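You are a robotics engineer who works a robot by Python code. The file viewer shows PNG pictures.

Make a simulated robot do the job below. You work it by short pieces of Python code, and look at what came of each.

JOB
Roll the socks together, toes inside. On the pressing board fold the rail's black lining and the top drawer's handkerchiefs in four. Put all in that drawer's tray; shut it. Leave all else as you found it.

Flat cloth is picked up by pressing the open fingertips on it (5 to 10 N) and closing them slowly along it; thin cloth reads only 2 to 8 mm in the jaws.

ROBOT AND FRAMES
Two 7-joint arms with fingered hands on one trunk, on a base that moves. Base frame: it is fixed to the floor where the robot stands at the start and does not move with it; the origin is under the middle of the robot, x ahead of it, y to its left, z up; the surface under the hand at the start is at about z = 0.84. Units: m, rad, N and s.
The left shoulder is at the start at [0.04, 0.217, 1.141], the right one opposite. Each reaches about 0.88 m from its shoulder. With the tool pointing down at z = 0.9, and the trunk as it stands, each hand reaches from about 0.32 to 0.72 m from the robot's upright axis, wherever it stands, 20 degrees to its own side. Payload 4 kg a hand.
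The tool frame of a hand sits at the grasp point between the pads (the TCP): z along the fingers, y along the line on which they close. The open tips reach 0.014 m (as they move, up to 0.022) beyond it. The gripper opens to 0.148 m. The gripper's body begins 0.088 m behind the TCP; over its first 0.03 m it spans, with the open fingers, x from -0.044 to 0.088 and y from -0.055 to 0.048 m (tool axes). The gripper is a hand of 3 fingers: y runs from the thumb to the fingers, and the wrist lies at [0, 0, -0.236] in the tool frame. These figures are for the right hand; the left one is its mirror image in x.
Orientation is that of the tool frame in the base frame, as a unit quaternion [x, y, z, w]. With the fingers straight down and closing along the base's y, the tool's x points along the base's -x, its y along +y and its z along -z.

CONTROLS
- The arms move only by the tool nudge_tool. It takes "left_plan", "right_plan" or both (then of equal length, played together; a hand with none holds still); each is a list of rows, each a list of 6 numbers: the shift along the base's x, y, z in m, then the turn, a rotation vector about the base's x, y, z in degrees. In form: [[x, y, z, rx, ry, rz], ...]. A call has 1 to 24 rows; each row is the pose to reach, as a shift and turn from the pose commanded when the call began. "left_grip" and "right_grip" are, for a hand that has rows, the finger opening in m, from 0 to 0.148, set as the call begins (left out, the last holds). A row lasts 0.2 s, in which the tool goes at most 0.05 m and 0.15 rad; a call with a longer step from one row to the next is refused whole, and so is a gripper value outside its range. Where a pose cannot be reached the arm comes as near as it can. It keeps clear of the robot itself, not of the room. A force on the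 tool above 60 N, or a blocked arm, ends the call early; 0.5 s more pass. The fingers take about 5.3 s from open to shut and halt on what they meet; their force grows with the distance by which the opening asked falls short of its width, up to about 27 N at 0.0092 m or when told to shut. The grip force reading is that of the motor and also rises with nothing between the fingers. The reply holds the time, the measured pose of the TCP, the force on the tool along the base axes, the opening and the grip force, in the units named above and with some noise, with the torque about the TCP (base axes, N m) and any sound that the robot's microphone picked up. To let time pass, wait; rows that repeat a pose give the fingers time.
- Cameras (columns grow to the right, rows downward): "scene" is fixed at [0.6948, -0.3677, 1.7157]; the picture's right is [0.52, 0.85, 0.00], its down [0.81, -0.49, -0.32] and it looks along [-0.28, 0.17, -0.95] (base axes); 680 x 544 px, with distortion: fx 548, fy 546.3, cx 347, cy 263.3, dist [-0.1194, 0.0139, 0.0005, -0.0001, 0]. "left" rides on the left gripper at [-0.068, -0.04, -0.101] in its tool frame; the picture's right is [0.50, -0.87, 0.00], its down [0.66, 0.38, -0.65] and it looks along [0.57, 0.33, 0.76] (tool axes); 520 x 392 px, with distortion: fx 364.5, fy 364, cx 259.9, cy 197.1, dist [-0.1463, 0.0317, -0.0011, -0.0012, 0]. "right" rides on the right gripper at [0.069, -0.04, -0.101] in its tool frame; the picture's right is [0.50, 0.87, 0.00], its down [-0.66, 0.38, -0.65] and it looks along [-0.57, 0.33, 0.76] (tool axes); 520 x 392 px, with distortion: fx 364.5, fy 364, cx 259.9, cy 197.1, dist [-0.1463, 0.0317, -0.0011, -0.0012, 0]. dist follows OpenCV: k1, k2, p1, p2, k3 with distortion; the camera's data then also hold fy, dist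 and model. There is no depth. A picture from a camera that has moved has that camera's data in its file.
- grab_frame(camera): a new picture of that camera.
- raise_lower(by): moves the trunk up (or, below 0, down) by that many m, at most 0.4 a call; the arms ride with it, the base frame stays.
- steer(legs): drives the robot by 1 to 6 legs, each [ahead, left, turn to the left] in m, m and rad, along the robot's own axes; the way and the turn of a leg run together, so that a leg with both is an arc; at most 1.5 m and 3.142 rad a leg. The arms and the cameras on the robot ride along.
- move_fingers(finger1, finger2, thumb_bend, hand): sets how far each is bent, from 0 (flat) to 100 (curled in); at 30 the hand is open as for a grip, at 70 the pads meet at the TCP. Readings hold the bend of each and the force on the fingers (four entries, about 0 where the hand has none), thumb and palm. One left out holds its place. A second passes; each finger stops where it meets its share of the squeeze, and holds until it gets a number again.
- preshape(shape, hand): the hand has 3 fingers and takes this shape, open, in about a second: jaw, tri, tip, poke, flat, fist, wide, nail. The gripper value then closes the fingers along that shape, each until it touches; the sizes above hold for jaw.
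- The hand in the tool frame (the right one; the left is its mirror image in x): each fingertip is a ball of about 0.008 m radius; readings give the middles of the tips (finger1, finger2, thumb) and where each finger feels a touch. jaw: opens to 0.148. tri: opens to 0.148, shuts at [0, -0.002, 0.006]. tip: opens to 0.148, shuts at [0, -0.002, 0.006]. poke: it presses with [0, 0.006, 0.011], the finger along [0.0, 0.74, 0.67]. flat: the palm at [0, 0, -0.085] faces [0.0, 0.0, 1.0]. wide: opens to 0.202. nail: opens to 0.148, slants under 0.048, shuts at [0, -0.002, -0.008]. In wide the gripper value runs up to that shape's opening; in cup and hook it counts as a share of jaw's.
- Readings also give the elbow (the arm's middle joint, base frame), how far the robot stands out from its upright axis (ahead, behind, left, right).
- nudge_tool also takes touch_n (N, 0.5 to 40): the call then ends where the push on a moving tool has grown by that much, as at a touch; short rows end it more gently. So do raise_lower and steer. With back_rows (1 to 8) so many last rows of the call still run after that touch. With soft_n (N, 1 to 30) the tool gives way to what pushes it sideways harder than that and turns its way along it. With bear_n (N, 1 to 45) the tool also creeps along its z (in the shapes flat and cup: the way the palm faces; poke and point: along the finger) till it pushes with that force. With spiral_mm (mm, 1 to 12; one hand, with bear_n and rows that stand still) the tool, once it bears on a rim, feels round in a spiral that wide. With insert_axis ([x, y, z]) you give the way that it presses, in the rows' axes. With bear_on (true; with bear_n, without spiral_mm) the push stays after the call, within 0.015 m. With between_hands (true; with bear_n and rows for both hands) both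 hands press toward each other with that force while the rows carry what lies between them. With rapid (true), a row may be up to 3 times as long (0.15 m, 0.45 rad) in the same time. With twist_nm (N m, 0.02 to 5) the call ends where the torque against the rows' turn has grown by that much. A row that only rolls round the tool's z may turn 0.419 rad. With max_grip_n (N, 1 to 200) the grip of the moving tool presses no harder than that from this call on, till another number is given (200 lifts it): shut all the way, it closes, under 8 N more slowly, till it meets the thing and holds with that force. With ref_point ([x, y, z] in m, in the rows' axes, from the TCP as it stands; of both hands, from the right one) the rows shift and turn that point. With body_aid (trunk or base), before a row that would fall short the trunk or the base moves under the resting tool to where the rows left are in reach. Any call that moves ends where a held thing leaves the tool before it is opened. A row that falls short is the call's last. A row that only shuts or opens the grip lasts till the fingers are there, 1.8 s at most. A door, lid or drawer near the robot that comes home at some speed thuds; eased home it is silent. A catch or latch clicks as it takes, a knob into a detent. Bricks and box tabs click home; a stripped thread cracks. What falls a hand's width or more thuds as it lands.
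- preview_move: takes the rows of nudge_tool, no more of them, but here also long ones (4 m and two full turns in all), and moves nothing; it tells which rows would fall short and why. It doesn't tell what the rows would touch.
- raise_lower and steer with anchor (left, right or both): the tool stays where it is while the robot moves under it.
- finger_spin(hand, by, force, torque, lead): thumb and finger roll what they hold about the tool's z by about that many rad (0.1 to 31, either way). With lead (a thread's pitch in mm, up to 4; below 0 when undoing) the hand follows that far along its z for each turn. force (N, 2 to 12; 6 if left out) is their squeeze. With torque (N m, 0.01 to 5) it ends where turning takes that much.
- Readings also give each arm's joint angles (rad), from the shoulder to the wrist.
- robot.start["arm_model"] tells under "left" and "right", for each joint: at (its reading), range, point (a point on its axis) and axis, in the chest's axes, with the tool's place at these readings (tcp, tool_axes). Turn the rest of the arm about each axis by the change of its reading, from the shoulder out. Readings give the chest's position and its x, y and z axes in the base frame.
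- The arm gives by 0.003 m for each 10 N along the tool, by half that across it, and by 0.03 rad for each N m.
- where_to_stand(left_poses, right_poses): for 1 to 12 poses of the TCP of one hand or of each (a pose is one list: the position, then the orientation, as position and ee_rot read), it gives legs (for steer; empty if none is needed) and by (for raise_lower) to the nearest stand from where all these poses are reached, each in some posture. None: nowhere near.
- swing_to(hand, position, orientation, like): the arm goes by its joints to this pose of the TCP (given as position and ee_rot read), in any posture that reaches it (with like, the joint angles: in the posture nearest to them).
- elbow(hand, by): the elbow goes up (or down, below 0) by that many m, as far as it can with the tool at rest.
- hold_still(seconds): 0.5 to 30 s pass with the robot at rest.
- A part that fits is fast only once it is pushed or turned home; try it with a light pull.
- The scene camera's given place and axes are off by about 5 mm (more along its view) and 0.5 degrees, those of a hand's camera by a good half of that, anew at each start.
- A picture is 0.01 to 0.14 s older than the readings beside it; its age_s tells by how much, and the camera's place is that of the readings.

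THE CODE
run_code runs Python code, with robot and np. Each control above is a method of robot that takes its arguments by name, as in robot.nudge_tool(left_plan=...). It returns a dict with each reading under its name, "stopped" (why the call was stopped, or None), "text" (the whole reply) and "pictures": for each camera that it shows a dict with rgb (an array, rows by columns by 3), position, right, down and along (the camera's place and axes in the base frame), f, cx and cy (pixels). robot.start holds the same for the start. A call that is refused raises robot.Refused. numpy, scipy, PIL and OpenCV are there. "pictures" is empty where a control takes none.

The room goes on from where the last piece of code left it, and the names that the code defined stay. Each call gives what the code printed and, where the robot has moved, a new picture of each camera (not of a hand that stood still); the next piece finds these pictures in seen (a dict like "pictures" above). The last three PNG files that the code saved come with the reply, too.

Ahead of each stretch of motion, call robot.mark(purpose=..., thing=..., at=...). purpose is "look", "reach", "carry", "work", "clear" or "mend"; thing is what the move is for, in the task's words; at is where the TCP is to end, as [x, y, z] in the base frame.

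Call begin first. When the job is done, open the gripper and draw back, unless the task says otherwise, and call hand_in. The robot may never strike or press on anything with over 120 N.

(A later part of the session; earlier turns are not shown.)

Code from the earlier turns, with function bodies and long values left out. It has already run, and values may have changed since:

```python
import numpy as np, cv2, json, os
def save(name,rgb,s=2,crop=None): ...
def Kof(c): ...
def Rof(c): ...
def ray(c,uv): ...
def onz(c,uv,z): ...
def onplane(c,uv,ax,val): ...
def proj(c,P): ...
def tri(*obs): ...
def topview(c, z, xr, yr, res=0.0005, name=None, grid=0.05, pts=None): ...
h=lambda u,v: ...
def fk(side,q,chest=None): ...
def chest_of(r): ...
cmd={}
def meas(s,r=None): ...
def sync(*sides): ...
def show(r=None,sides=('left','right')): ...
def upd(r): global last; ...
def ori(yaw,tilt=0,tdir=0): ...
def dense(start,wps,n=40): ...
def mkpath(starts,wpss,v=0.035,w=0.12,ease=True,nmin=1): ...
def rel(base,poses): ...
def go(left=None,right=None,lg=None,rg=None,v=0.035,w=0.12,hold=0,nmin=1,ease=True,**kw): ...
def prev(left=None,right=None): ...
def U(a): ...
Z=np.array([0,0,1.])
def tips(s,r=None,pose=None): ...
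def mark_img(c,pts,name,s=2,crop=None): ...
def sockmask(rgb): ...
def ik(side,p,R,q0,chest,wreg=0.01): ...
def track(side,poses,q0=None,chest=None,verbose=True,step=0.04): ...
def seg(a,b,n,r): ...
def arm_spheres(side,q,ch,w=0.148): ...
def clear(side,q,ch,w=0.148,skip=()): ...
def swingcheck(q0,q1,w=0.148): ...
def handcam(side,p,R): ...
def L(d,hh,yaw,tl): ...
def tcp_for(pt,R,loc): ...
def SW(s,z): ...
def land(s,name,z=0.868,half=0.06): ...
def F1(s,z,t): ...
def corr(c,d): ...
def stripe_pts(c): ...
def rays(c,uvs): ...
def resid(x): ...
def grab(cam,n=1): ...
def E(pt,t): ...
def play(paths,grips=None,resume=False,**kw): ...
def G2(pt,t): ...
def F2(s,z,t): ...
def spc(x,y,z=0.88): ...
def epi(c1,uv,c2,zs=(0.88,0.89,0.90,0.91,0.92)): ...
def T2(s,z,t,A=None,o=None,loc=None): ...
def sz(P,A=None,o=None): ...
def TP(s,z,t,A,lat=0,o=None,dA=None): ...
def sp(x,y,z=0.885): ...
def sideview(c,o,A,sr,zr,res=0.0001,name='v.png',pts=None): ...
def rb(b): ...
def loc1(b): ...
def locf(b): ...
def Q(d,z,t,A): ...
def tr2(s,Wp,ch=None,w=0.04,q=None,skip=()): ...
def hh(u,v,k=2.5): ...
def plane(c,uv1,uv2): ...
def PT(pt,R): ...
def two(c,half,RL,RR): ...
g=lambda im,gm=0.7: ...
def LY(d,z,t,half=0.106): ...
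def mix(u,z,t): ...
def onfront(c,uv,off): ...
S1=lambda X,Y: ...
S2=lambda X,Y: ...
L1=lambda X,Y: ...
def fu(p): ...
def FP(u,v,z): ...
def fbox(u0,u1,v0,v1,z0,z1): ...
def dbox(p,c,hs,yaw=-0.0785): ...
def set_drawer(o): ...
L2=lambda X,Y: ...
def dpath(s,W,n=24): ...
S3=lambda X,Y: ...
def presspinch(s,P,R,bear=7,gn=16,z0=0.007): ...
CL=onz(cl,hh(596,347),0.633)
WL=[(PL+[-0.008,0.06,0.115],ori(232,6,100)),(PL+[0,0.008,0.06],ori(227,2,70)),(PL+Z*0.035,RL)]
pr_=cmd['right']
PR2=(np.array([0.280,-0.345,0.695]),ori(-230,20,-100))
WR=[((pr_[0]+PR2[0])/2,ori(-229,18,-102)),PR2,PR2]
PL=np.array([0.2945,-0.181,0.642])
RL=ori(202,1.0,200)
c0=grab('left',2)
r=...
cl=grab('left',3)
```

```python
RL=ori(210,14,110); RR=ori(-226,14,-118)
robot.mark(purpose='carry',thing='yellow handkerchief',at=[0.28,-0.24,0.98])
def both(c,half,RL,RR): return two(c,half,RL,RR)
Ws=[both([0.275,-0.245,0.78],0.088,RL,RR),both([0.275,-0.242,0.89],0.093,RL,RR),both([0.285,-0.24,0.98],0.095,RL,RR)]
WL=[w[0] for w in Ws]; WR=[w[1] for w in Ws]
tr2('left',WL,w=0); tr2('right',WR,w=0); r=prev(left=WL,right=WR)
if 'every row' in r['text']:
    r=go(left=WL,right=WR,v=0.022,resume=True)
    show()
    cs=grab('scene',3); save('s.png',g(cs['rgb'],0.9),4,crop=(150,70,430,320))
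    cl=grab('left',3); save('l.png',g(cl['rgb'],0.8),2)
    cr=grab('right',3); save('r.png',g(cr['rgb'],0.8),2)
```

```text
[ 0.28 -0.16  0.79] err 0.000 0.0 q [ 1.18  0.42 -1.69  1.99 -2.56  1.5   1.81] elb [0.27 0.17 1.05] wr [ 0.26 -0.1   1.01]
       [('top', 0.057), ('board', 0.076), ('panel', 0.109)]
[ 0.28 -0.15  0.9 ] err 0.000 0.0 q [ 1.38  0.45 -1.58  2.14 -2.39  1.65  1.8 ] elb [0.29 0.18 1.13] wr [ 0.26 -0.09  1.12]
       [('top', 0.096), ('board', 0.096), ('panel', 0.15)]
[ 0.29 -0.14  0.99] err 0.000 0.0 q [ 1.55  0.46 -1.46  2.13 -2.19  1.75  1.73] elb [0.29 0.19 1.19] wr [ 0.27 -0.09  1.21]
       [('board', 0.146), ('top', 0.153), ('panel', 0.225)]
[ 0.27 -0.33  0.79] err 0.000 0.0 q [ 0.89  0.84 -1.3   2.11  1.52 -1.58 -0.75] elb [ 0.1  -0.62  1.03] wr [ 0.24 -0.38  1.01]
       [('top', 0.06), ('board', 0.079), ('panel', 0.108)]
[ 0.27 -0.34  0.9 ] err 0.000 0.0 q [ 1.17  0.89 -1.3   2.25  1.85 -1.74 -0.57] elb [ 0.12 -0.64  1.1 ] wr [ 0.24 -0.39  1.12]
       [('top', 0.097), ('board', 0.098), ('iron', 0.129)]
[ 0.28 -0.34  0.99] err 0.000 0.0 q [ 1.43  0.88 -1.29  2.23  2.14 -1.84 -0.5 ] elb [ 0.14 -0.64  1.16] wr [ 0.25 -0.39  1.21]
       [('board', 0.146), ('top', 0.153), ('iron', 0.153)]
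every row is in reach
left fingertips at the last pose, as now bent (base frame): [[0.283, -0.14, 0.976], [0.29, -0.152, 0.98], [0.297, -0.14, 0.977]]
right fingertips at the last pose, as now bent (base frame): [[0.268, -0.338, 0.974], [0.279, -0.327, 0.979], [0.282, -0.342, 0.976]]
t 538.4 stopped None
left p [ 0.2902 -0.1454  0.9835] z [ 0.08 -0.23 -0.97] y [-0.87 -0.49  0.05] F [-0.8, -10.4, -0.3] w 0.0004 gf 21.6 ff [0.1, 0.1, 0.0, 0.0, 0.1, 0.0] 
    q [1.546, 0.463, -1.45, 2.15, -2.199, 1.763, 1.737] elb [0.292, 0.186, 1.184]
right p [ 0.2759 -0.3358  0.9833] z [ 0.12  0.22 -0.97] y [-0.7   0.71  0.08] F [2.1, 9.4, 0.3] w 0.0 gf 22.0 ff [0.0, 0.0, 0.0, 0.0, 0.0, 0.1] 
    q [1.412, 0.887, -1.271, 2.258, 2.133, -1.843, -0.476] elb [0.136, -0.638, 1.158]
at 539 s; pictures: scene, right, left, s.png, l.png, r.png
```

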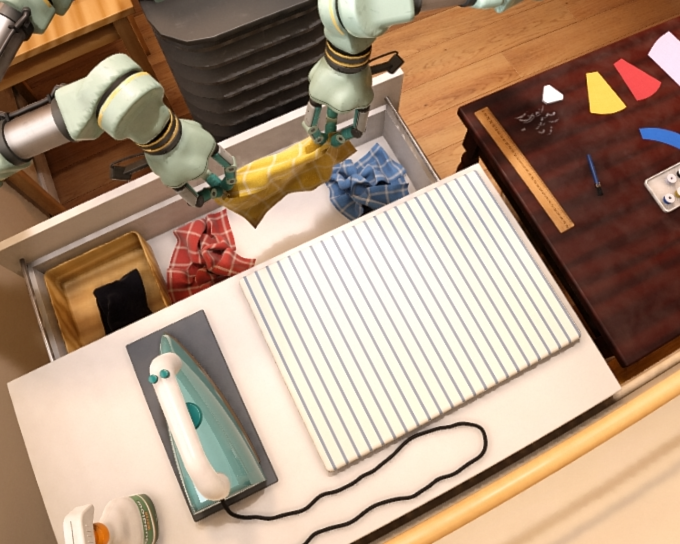

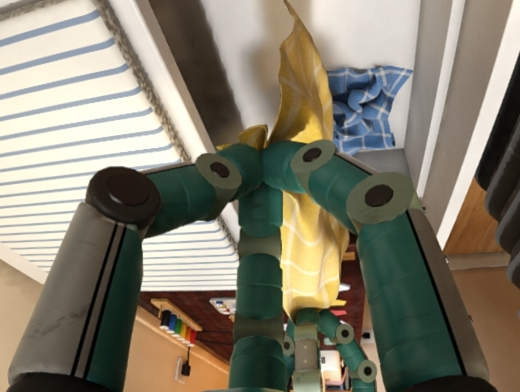

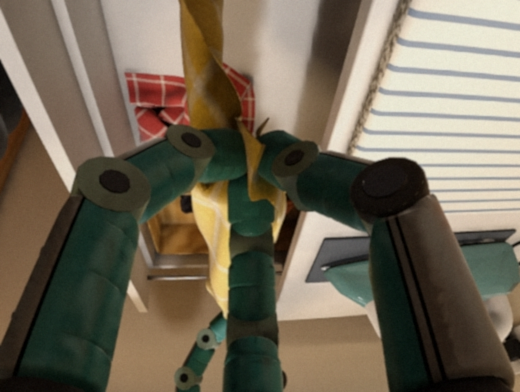

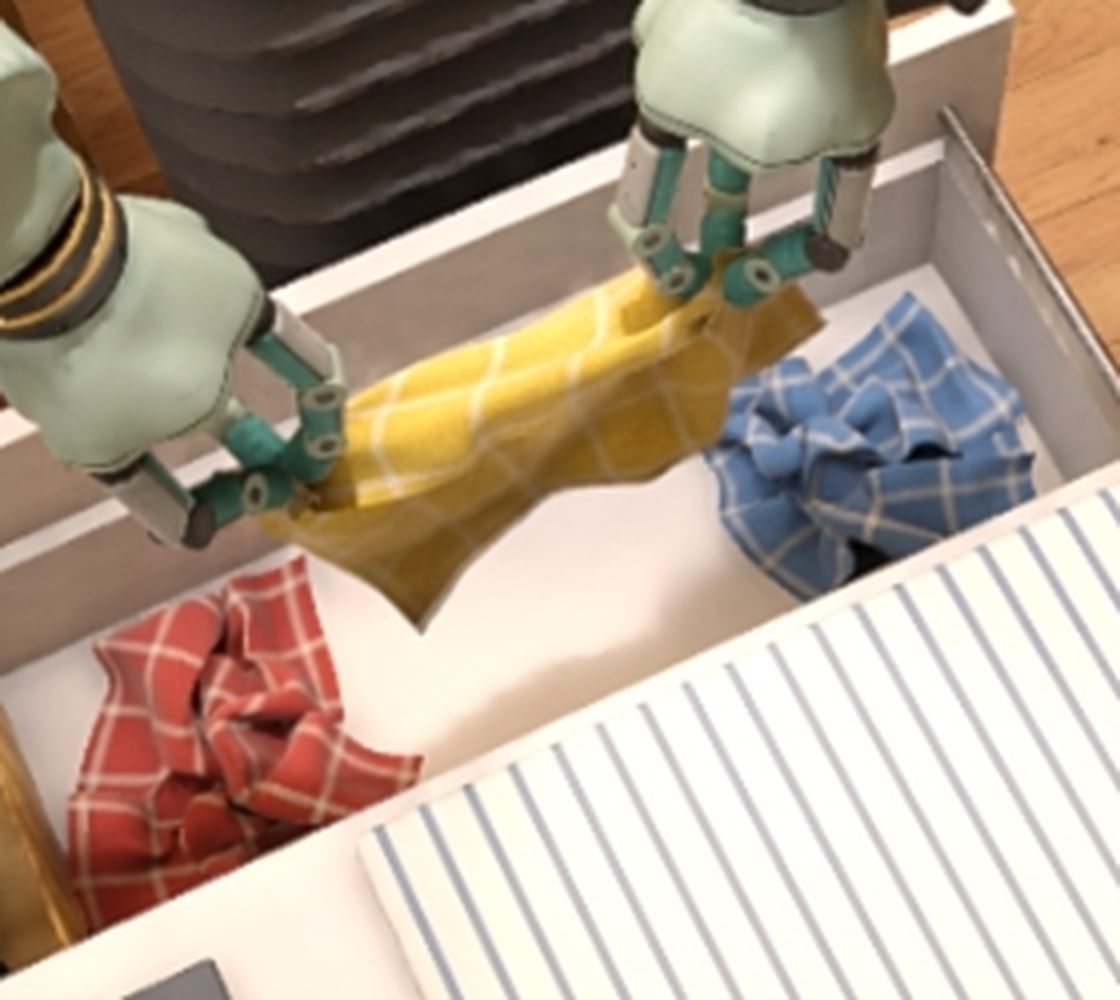

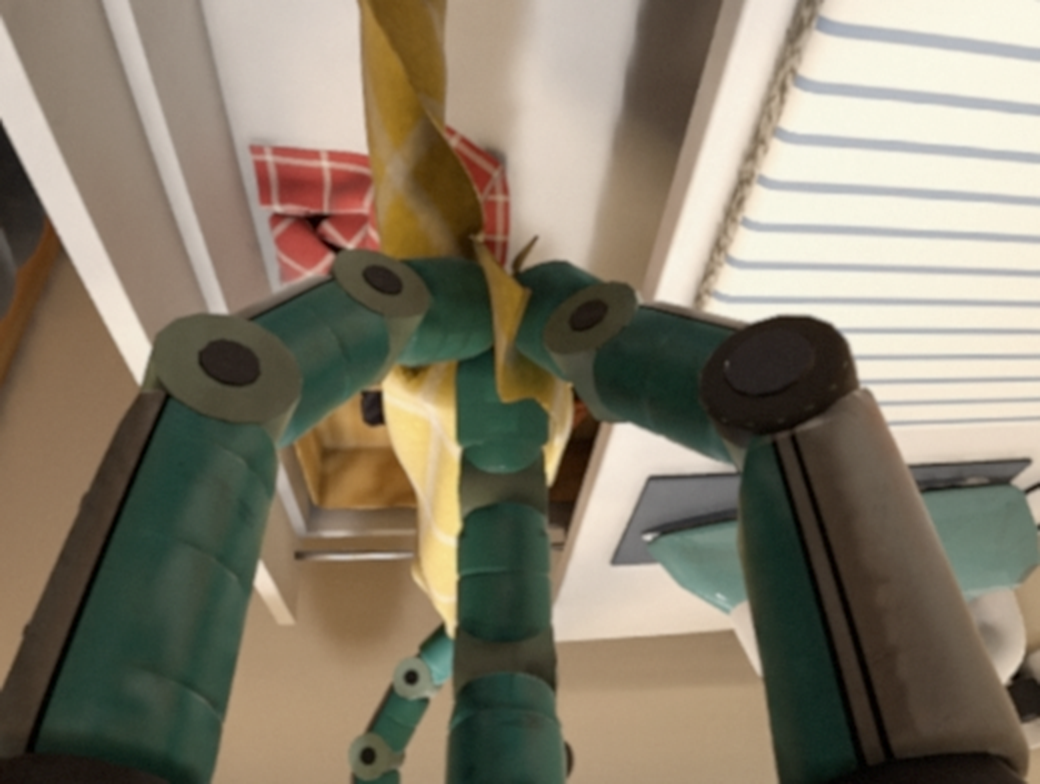

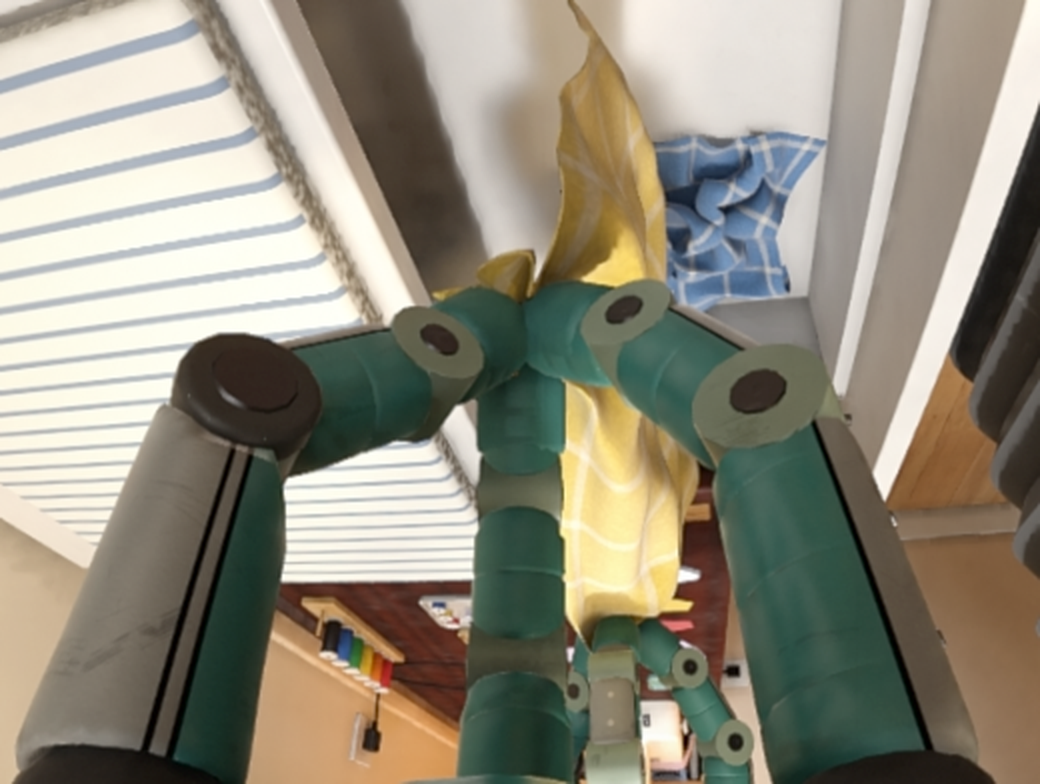

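```python
S4=lambda X,Y:(150+X/4-0.5,70+Y/4-0.5)
pb,e=tri((cs,S4(422,635)),(cr,hh(568,-3,2))); print('bottom right',pb,e)
print('bottom left',onz(cs,S4(826,324),pb[2]))
Ws=[both([0.287,-0.24,0.995],0.0895,RL,RR)]
r=go(left=[w[0] for w in Ws],right=[w[1] for w in Ws],v=0.008,resume=True)
show()
cs=grab('scene',3); save('s.png',g(cs['rgb'],0.9),5,crop=(180,100,400,270))
```

```text
bottom right [ 0.276  -0.307   0.7791] [0.0005, 0.0005]
bottom left [ 0.2321 -0.0612  0.7791]
t 540.3 stopped None
left p [ 0.2918 -0.1486  0.9979] z [ 0.08 -0.22 -0.97] y [-0.87 -0.49  0.04] F [0.2, -4.6, 0.3] w 0.0004 gf 21.9 ff [0.1, 0.0, 0.0, 0.1, 0.1, 0.1] 
    q [1.574, 0.45, -1.433, 2.131, -2.171, 1.784, 1.728] elb [0.293, 0.182, 1.195]
right p [ 0.2779 -0.3324  0.9977] z [ 0.12  0.22 -0.97] y [-0.7   0.71  0.07] F [1.0, 3.0, 0.6] w 0.0 gf 22.3 ff [0.0, 0.0, 0.0, 0.0, 0.0, 0.0] 
    q [1.459, 0.871, -1.278, 2.248, 2.178, -1.861, -0.456] elb [0.1421, -0.635, 1.17]
at 540 s; pictures: scene, right, left, s.png
```

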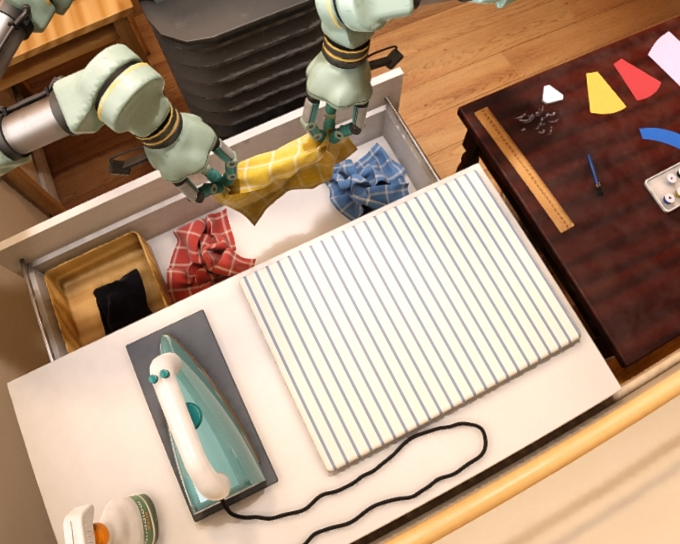

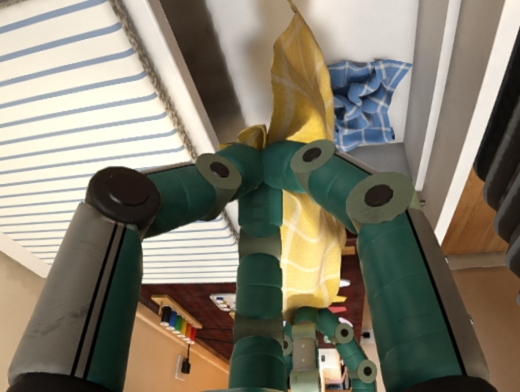

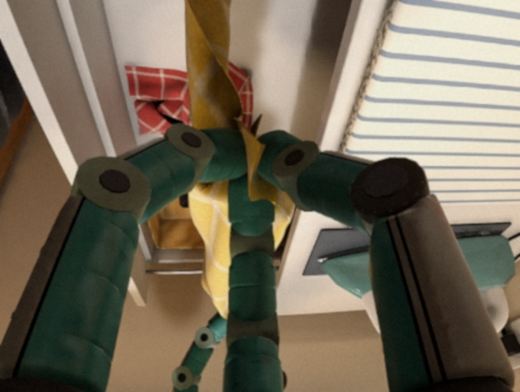

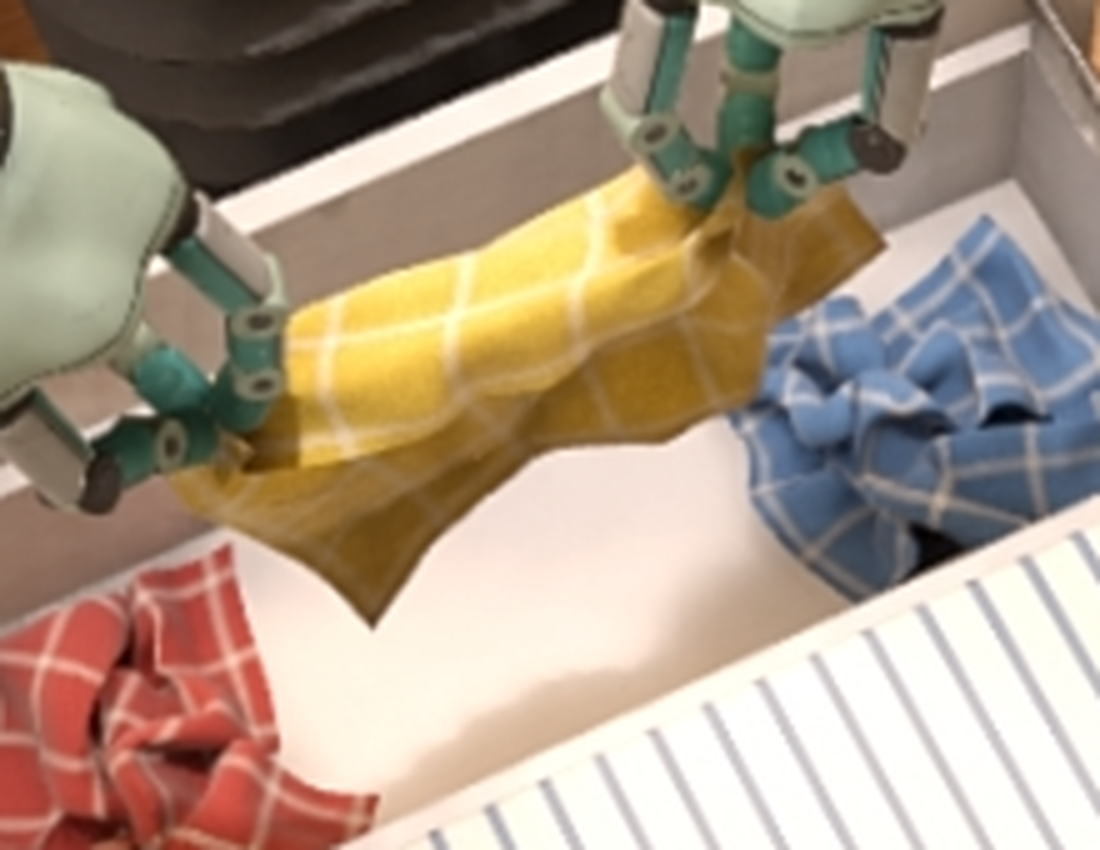

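```python
YL,YR=210,-226
def hold(c,half,a,b=12,yl=None,yr=None):
    t=np.hypot(a,b); d=np.degrees(np.arctan2(b,-a))
    return two(c,half,ori(YL if yl is None else yl,t,d-4.5),ori(YR if yr is None else yr,t,-d-4.5))
def go2(Ws,**kw): return go(left=[w[0] for w in Ws],right=[w[1] for w in Ws],resume=True,**kw)
def chk2(Ws,v=True):
    WL=[w[0] for w in Ws]; WR=[w[1] for w in Ws]
    if v: tr2('left',WL,w=0,skip=('board',)); tr2('right',WR,w=0,skip=('board',))
    return 'every row' in prev(left=WL,right=WR)['text']
VB=-0.325   # centre line of the work on the board (furniture v)
H=0.0875
Ws=[hold(FP(-0.05,VB,1.085),H,10),hold(FP(0.08,VB,1.11),H,20),hold(FP(0.21,VB,1.10),H,28),hold(FP(0.215,VB,1.07),H,28),hold(FP(0.175,VB,1.035),H,26),hold(FP(0.11,VB,0.995),H,22),hold(FP(0.05,VB,0.965),H,16)]
print([w[0][0].round(3) for w in Ws])
if chk2(Ws):
    robot.mark(purpose='carry',thing='yellow handkerchief',at=list(map(float,FP(0.05,VB,0.965))))
    r=go2(Ws[:3],v=0.024); show()
    cs=grab('scene',3); save('s.png',g(cs['rgb'],0.9),3,crop=(230,130,600,450))
```

```text
[array([ 0.333, -0.132,  1.091]), array([ 0.461, -0.142,  1.116]), array([ 0.59 , -0.152,  1.105]), array([ 0.595, -0.152,  1.075]), array([ 0.555, -0.149,  1.04 ]), array([ 0.491, -0.144,  1.   ]), array([ 0.432, -0.139,  0.971])]
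[ 0.33 -0.13  1.09] err 0.000 0.0 q [ 1.76  0.48 -1.38  1.99 -2.06  1.87  1.55] elb [0.28 0.19 1.26] wr [ 0.3  -0.08  1.32]
       [('top', 0.239), ('panel', 0.33), ('dleft', 0.361)]
[ 0.46 -0.14  1.12] err 0.000 0.0 q [ 1.8   0.41 -1.45  1.61 -2.15  1.75  1.29] elb [0.29 0.17 1.27] wr [ 0.39 -0.09  1.33]
       [('top', 0.257), ('rail', 0.301), ('panel', 0.341)]
[ 0.59 -0.15  1.11] err 0.000 0.0 q [ 1.73  0.24 -1.47  1.1  -2.19  1.54  1.03] elb [0.3  0.11 1.25] wr [ 0.48 -0.1   1.31]
       [('rail', 0.196), ('back', 0.218), ('top', 0.246)]
[ 0.6  -0.15  1.08] err 0.000 0.0 q [ 1.68  0.24 -1.47  1.1  -2.21  1.49  1.06] elb [0.31 0.11 1.23] wr [ 0.49 -0.1   1.28]
       [('rail', 0.198), ('back', 0.213), ('top', 0.216)]
[ 0.56 -0.15  1.04] err 0.000 0.0 q [ 1.63  0.32 -1.48  1.33 -2.26  1.51  1.2 ] elb [0.3  0.14 1.21] wr [ 0.46 -0.09  1.25]
       [('top', 0.181), ('rail', 0.234), ('back', 0.251)]
[ 0.49 -0.14  1.  ] err 0.000 0.0 q [ 1.58  0.41 -1.5   1.6  -2.31  1.56  1.37] elb [0.3  0.17 1.19] wr [ 0.41 -0.09  1.21]
       [('top', 0.142), ('rail', 0.289), ('dleft', 0.29)]
[ 0.43 -0.14  0.97] err 0.000 0.0 q [ 1.54  0.45 -1.51  1.77 -2.29  1.61  1.46] elb [0.29 0.18 1.18] wr [ 0.37 -0.09  1.19]
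       [('top', 0.112), ('dleft', 0.262), ('iron', 0.296)]
[ 0.32 -0.31  1.09] err 0.000 0.0 q [ 1.7   0.74 -1.29  2.07  2.35 -1.96 -0.42] elb [ 0.17 -0.6   1.23] wr [ 0.27 -0.35  1.32]
       [('wall', 0.22), ('iron', 0.228), ('handle', 0.23)]
[ 0.45 -0.32  1.12] err 0.000 0.0 q [ 1.63  0.6  -1.19  1.68  2.12 -1.99 -0.7 ] elb [ 0.21 -0.56  1.22] wr [ 0.36 -0.36  1.33]
       [('handle', 0.209), ('iron', 0.23), ('top', 0.257)]
[ 0.58 -0.33  1.11] err 0.000 0.0 q [ 1.55  0.4  -1.09  1.19  1.77 -1.81 -1.14] elb [ 0.24 -0.5   1.2 ] wr [ 0.46 -0.37  1.31]
       [('handle', 0.181), ('rail', 0.196), ('back', 0.221)]
[ 0.58 -0.33  1.08] err 0.000 0.0 q [ 1.5   0.4  -1.09  1.2   1.71 -1.75 -1.17] elb [ 0.24 -0.5   1.18] wr [ 0.47 -0.37  1.28]
       [('handle', 0.155), ('iron', 0.198), ('rail', 0.198)]
[ 0.54 -0.33  1.04] err 0.000 0.0 q [ 1.43  0.49 -1.12  1.41  1.73 -1.76 -1.04] elb [ 0.23 -0.53  1.16] wr [ 0.44 -0.37  1.25]
       [('handle', 0.128), ('iron', 0.174), ('top', 0.181)]
[ 0.48 -0.32  1.  ] err 0.000 0.0 q [ 1.37  0.6  -1.18  1.68  1.77 -1.78 -0.86] elb [ 0.21 -0.56  1.14] wr [ 0.39 -0.36  1.21]
       [('handle', 0.112), ('top', 0.142), ('iron', 0.143)]
[ 0.42 -0.32  0.97] err 0.000 0.0 q [ 1.35  0.67 -1.23  1.84  1.85 -1.8  -0.73] elb [ 0.19 -0.58  1.13] wr [ 0.35 -0.36  1.19]
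       [('top', 0.112), ('iron', 0.124), ('handle', 0.127)]
every row is in reach
left fingertips at the last pose, as now bent (base frame): [[0.424, -0.135, 0.959], [0.43, -0.148, 0.965], [0.438, -0.136, 0.963]]
right fingertips at the last pose, as now bent (base frame): [[0.411, -0.316, 0.959], [0.421, -0.306, 0.964], [0.422, -0.321, 0.964]]
t 544.5 stopped None
left p [ 0.5893 -0.151   1.1021] z [ 0.44 -0.23 -0.87] y [-0.8  -0.53 -0.27] F [0.7, -3.1, -0.4] w 0.0004 gf 21.8 ff [0.0, 0.0, 0.1, 0.0, 0.0, 0.1] 
    q [1.74, 0.257, -1.47, 1.134, -2.189, 1.553, 1.051] elb [0.301, 0.113, 1.253]
right p [ 0.5757 -0.3307  1.1019] z [ 0.48  0.16 -0.86] y [-0.64  0.74 -0.22] F [0.7, 1.8, 2.3] w 0.0 gf 21.8 ff [0.0, 0.0, 0.0, 0.0, 0.0, 0.0] 
    q [1.539, 0.417, -1.063, 1.237, 1.761, -1.833, -1.115] elb [0.241, -0.505, 1.1921]
at 546 s; pictures: scene, right, left, s.png
```

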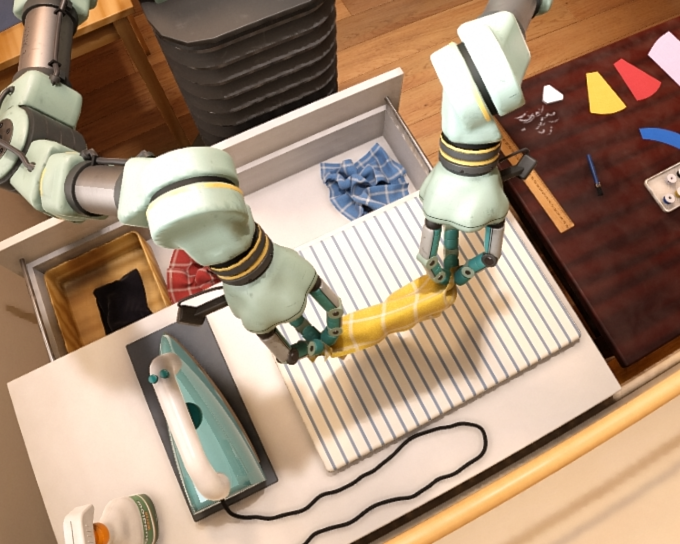

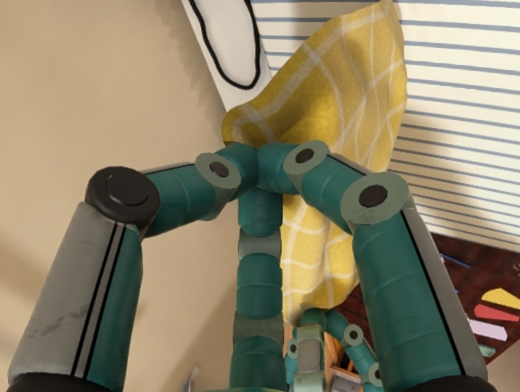

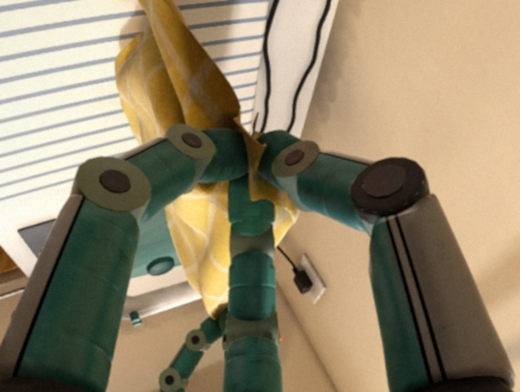

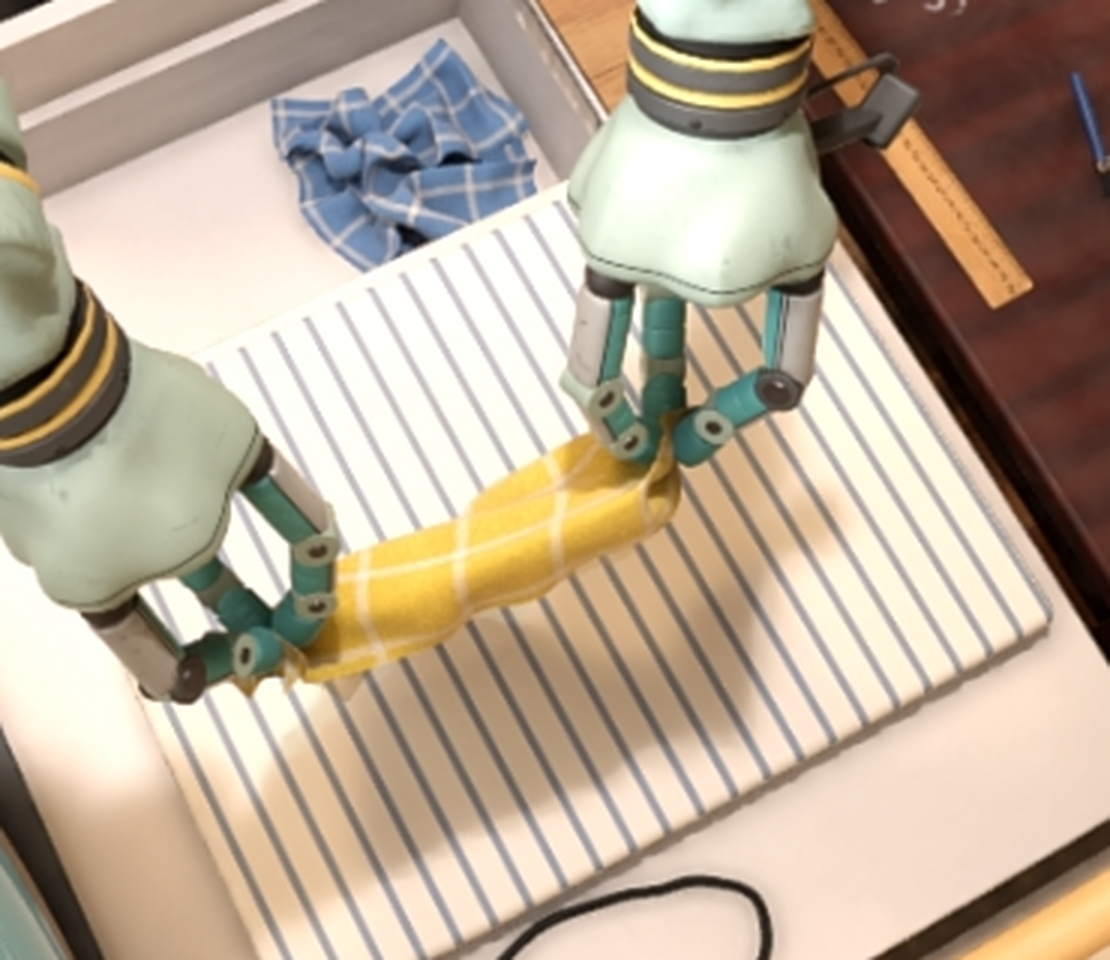

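```python
H=0.0865
Ws=[hold(FP(0.225,VB,1.065),H,28),hold(FP(0.185,VB,1.04),H,26),hold(FP(0.12,VB,1.005),H,22),hold(FP(0.06,VB,0.972),H,16)]
r=go2(Ws,v=0.014); show()
cs=grab('scene',4); save('s.png',g(cs['rgb'],0.9),3,crop=(200,130,570,450))
topview(cs,0.863,(0.36,0.70),(-0.42,-0.06),0.0004,'t.png',grid=0.05)
```

```text
t 552.8 stopped None
left p [ 0.441  -0.1402  0.9744] z [ 0.25 -0.22 -0.94] y [-0.85 -0.51 -0.11] F [1.0, -2.8, 0.6] w 0.0004 gf 21.8 ff [0.1, 0.1, 0.0, 0.0, 0.1, 0.0] 
    q [1.557, 0.445, -1.515, 1.745, -2.274, 1.613, 1.443] elb [0.294, 0.18, 1.186]
right p [ 0.4277 -0.3179  0.9742] z [ 0.29  0.19 -0.94] y [-0.69  0.72 -0.07] F [0.5, 0.4, 1.8] w 0.0 gf 21.6 ff [0.1, 0.1, 0.1, 0.0, 0.0, 0.0] 
    q [1.342, 0.654, -1.203, 1.824, 1.868, -1.836, -0.74] elb [0.191, -0.578, 1.13]
at 555 s; pictures: scene, right, left, s.png, t.png
```

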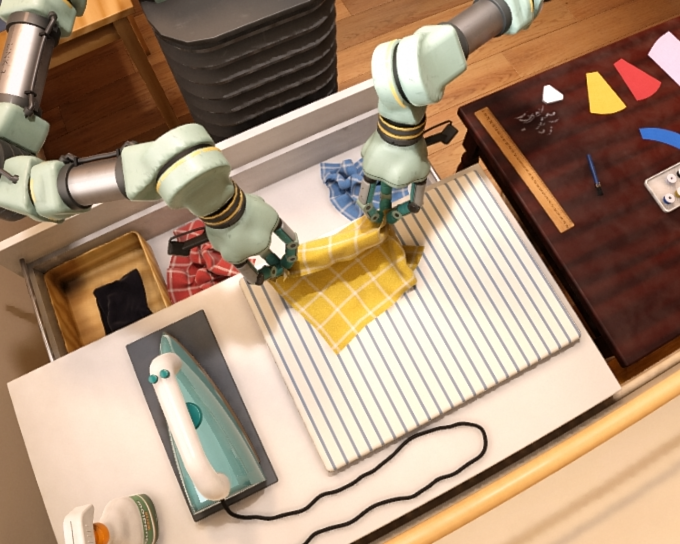

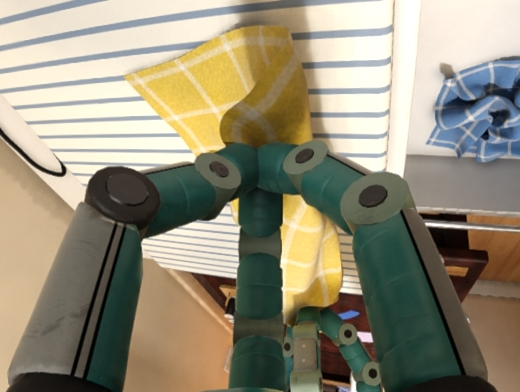

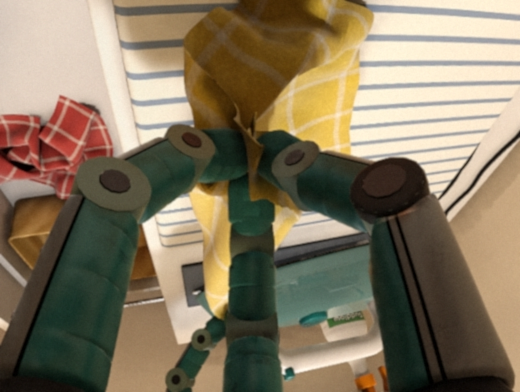

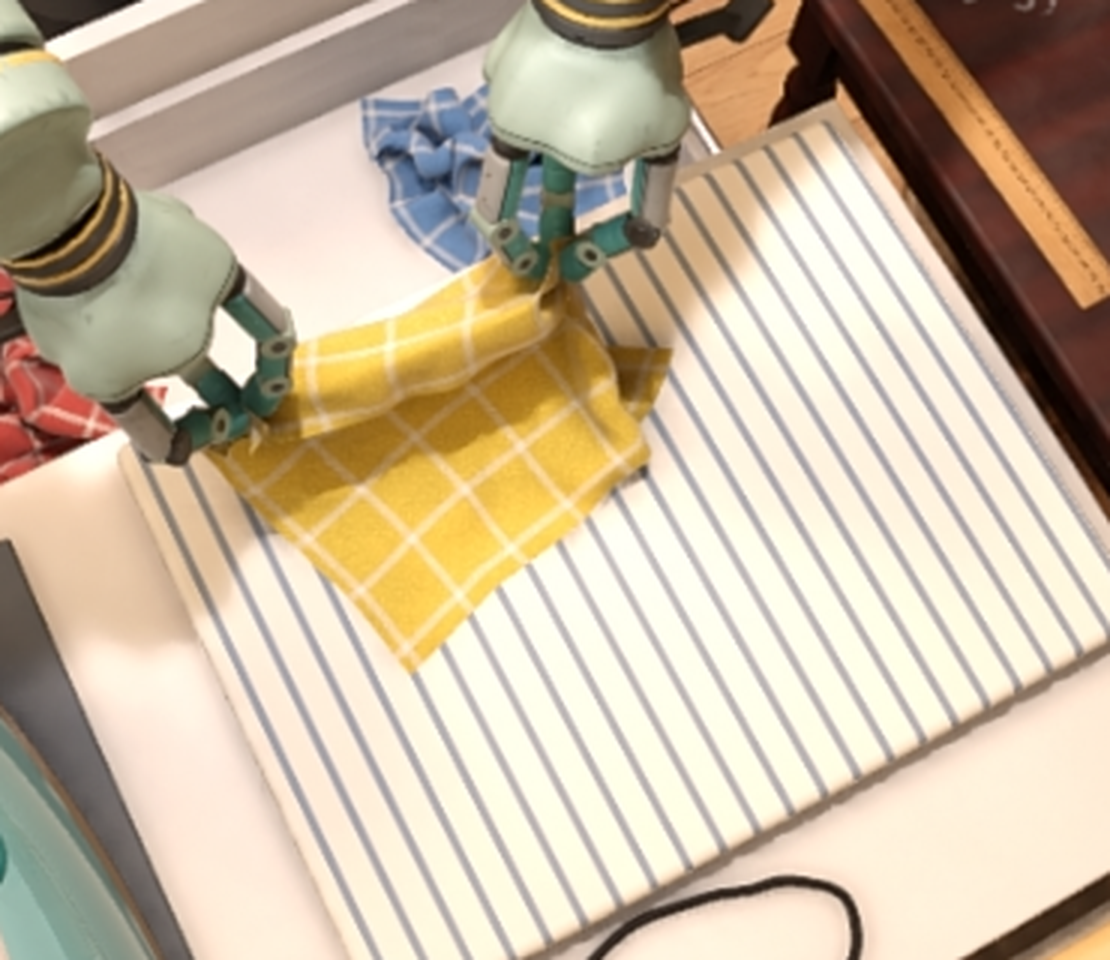

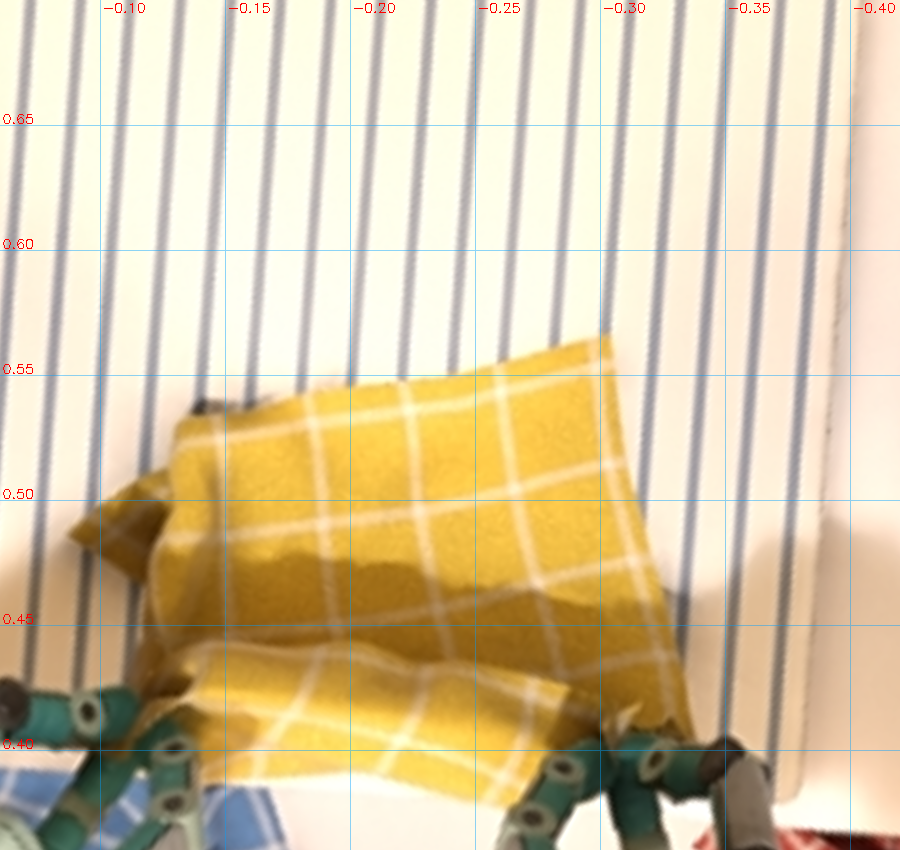

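```python
def hold2(pl,pr,a,b=12,yl=None,yr=None):
    t=np.hypot(a,b); d=np.degrees(np.arctan2(b,-a))
    return PT(pl,ori(YL if yl is None else yl,t,d-4.5)),PT(pr,ori(YR if yr is None else yr,t,-d-4.5))
robot.mark(purpose='work',thing='yellow handkerchief',at=list(map(float,FP(-0.005,VB-0.025,0.945))))
Ws=[hold2(FP(0.03,VB+0.0865-0.015,0.958),FP(0.022,VB-0.0865-0.015,0.962),12),hold2(FP(-0.002,VB+0.086-0.028,0.942),FP(-0.018,VB-0.086-0.028,0.950),8)]
r=go2(Ws,v=0.010); show()
cs=grab('scene',4); save('s.png',g(cs['rgb'],0.9),4,crop=(200,130,470,380))
topview(cs,0.863,(0.30,0.64),(-0.42,-0.06),0.0004,'t.png',grid=0.05)
cl=grab('left',3); save('l.png',g(cl['rgb'],0.8),2)
```

```text
t 557.8 stopped None
left p [ 0.3775 -0.164   0.9446] z [ 0.11 -0.21 -0.97] y [-0.87 -0.5   0.01] F [0.0, -1.8, 0.3] w 0.0004 gf 21.6 ff [0.0, 0.0, 0.1, 0.0, 0.0, 0.1] 
    q [1.501, 0.396, -1.517, 1.826, -2.236, 1.665, 1.536] elb [0.298, 0.162, 1.166]
right p [ 0.3486 -0.3396  0.9527] z [ 0.16  0.2  -0.97] y [-0.7   0.72  0.03] F [1.7, 0.9, 0.7] w 0.0 gf 22.5 ff [0.0, 0.0, 0.0, 0.0, 0.0, 0.0] 
    q [1.311, 0.791, -1.23, 2.019, 2.004, -1.861, -0.644] elb [0.157, -0.615, 1.127]
at 558 s; pictures: scene, right, left, s.png, t.png, l.png
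```

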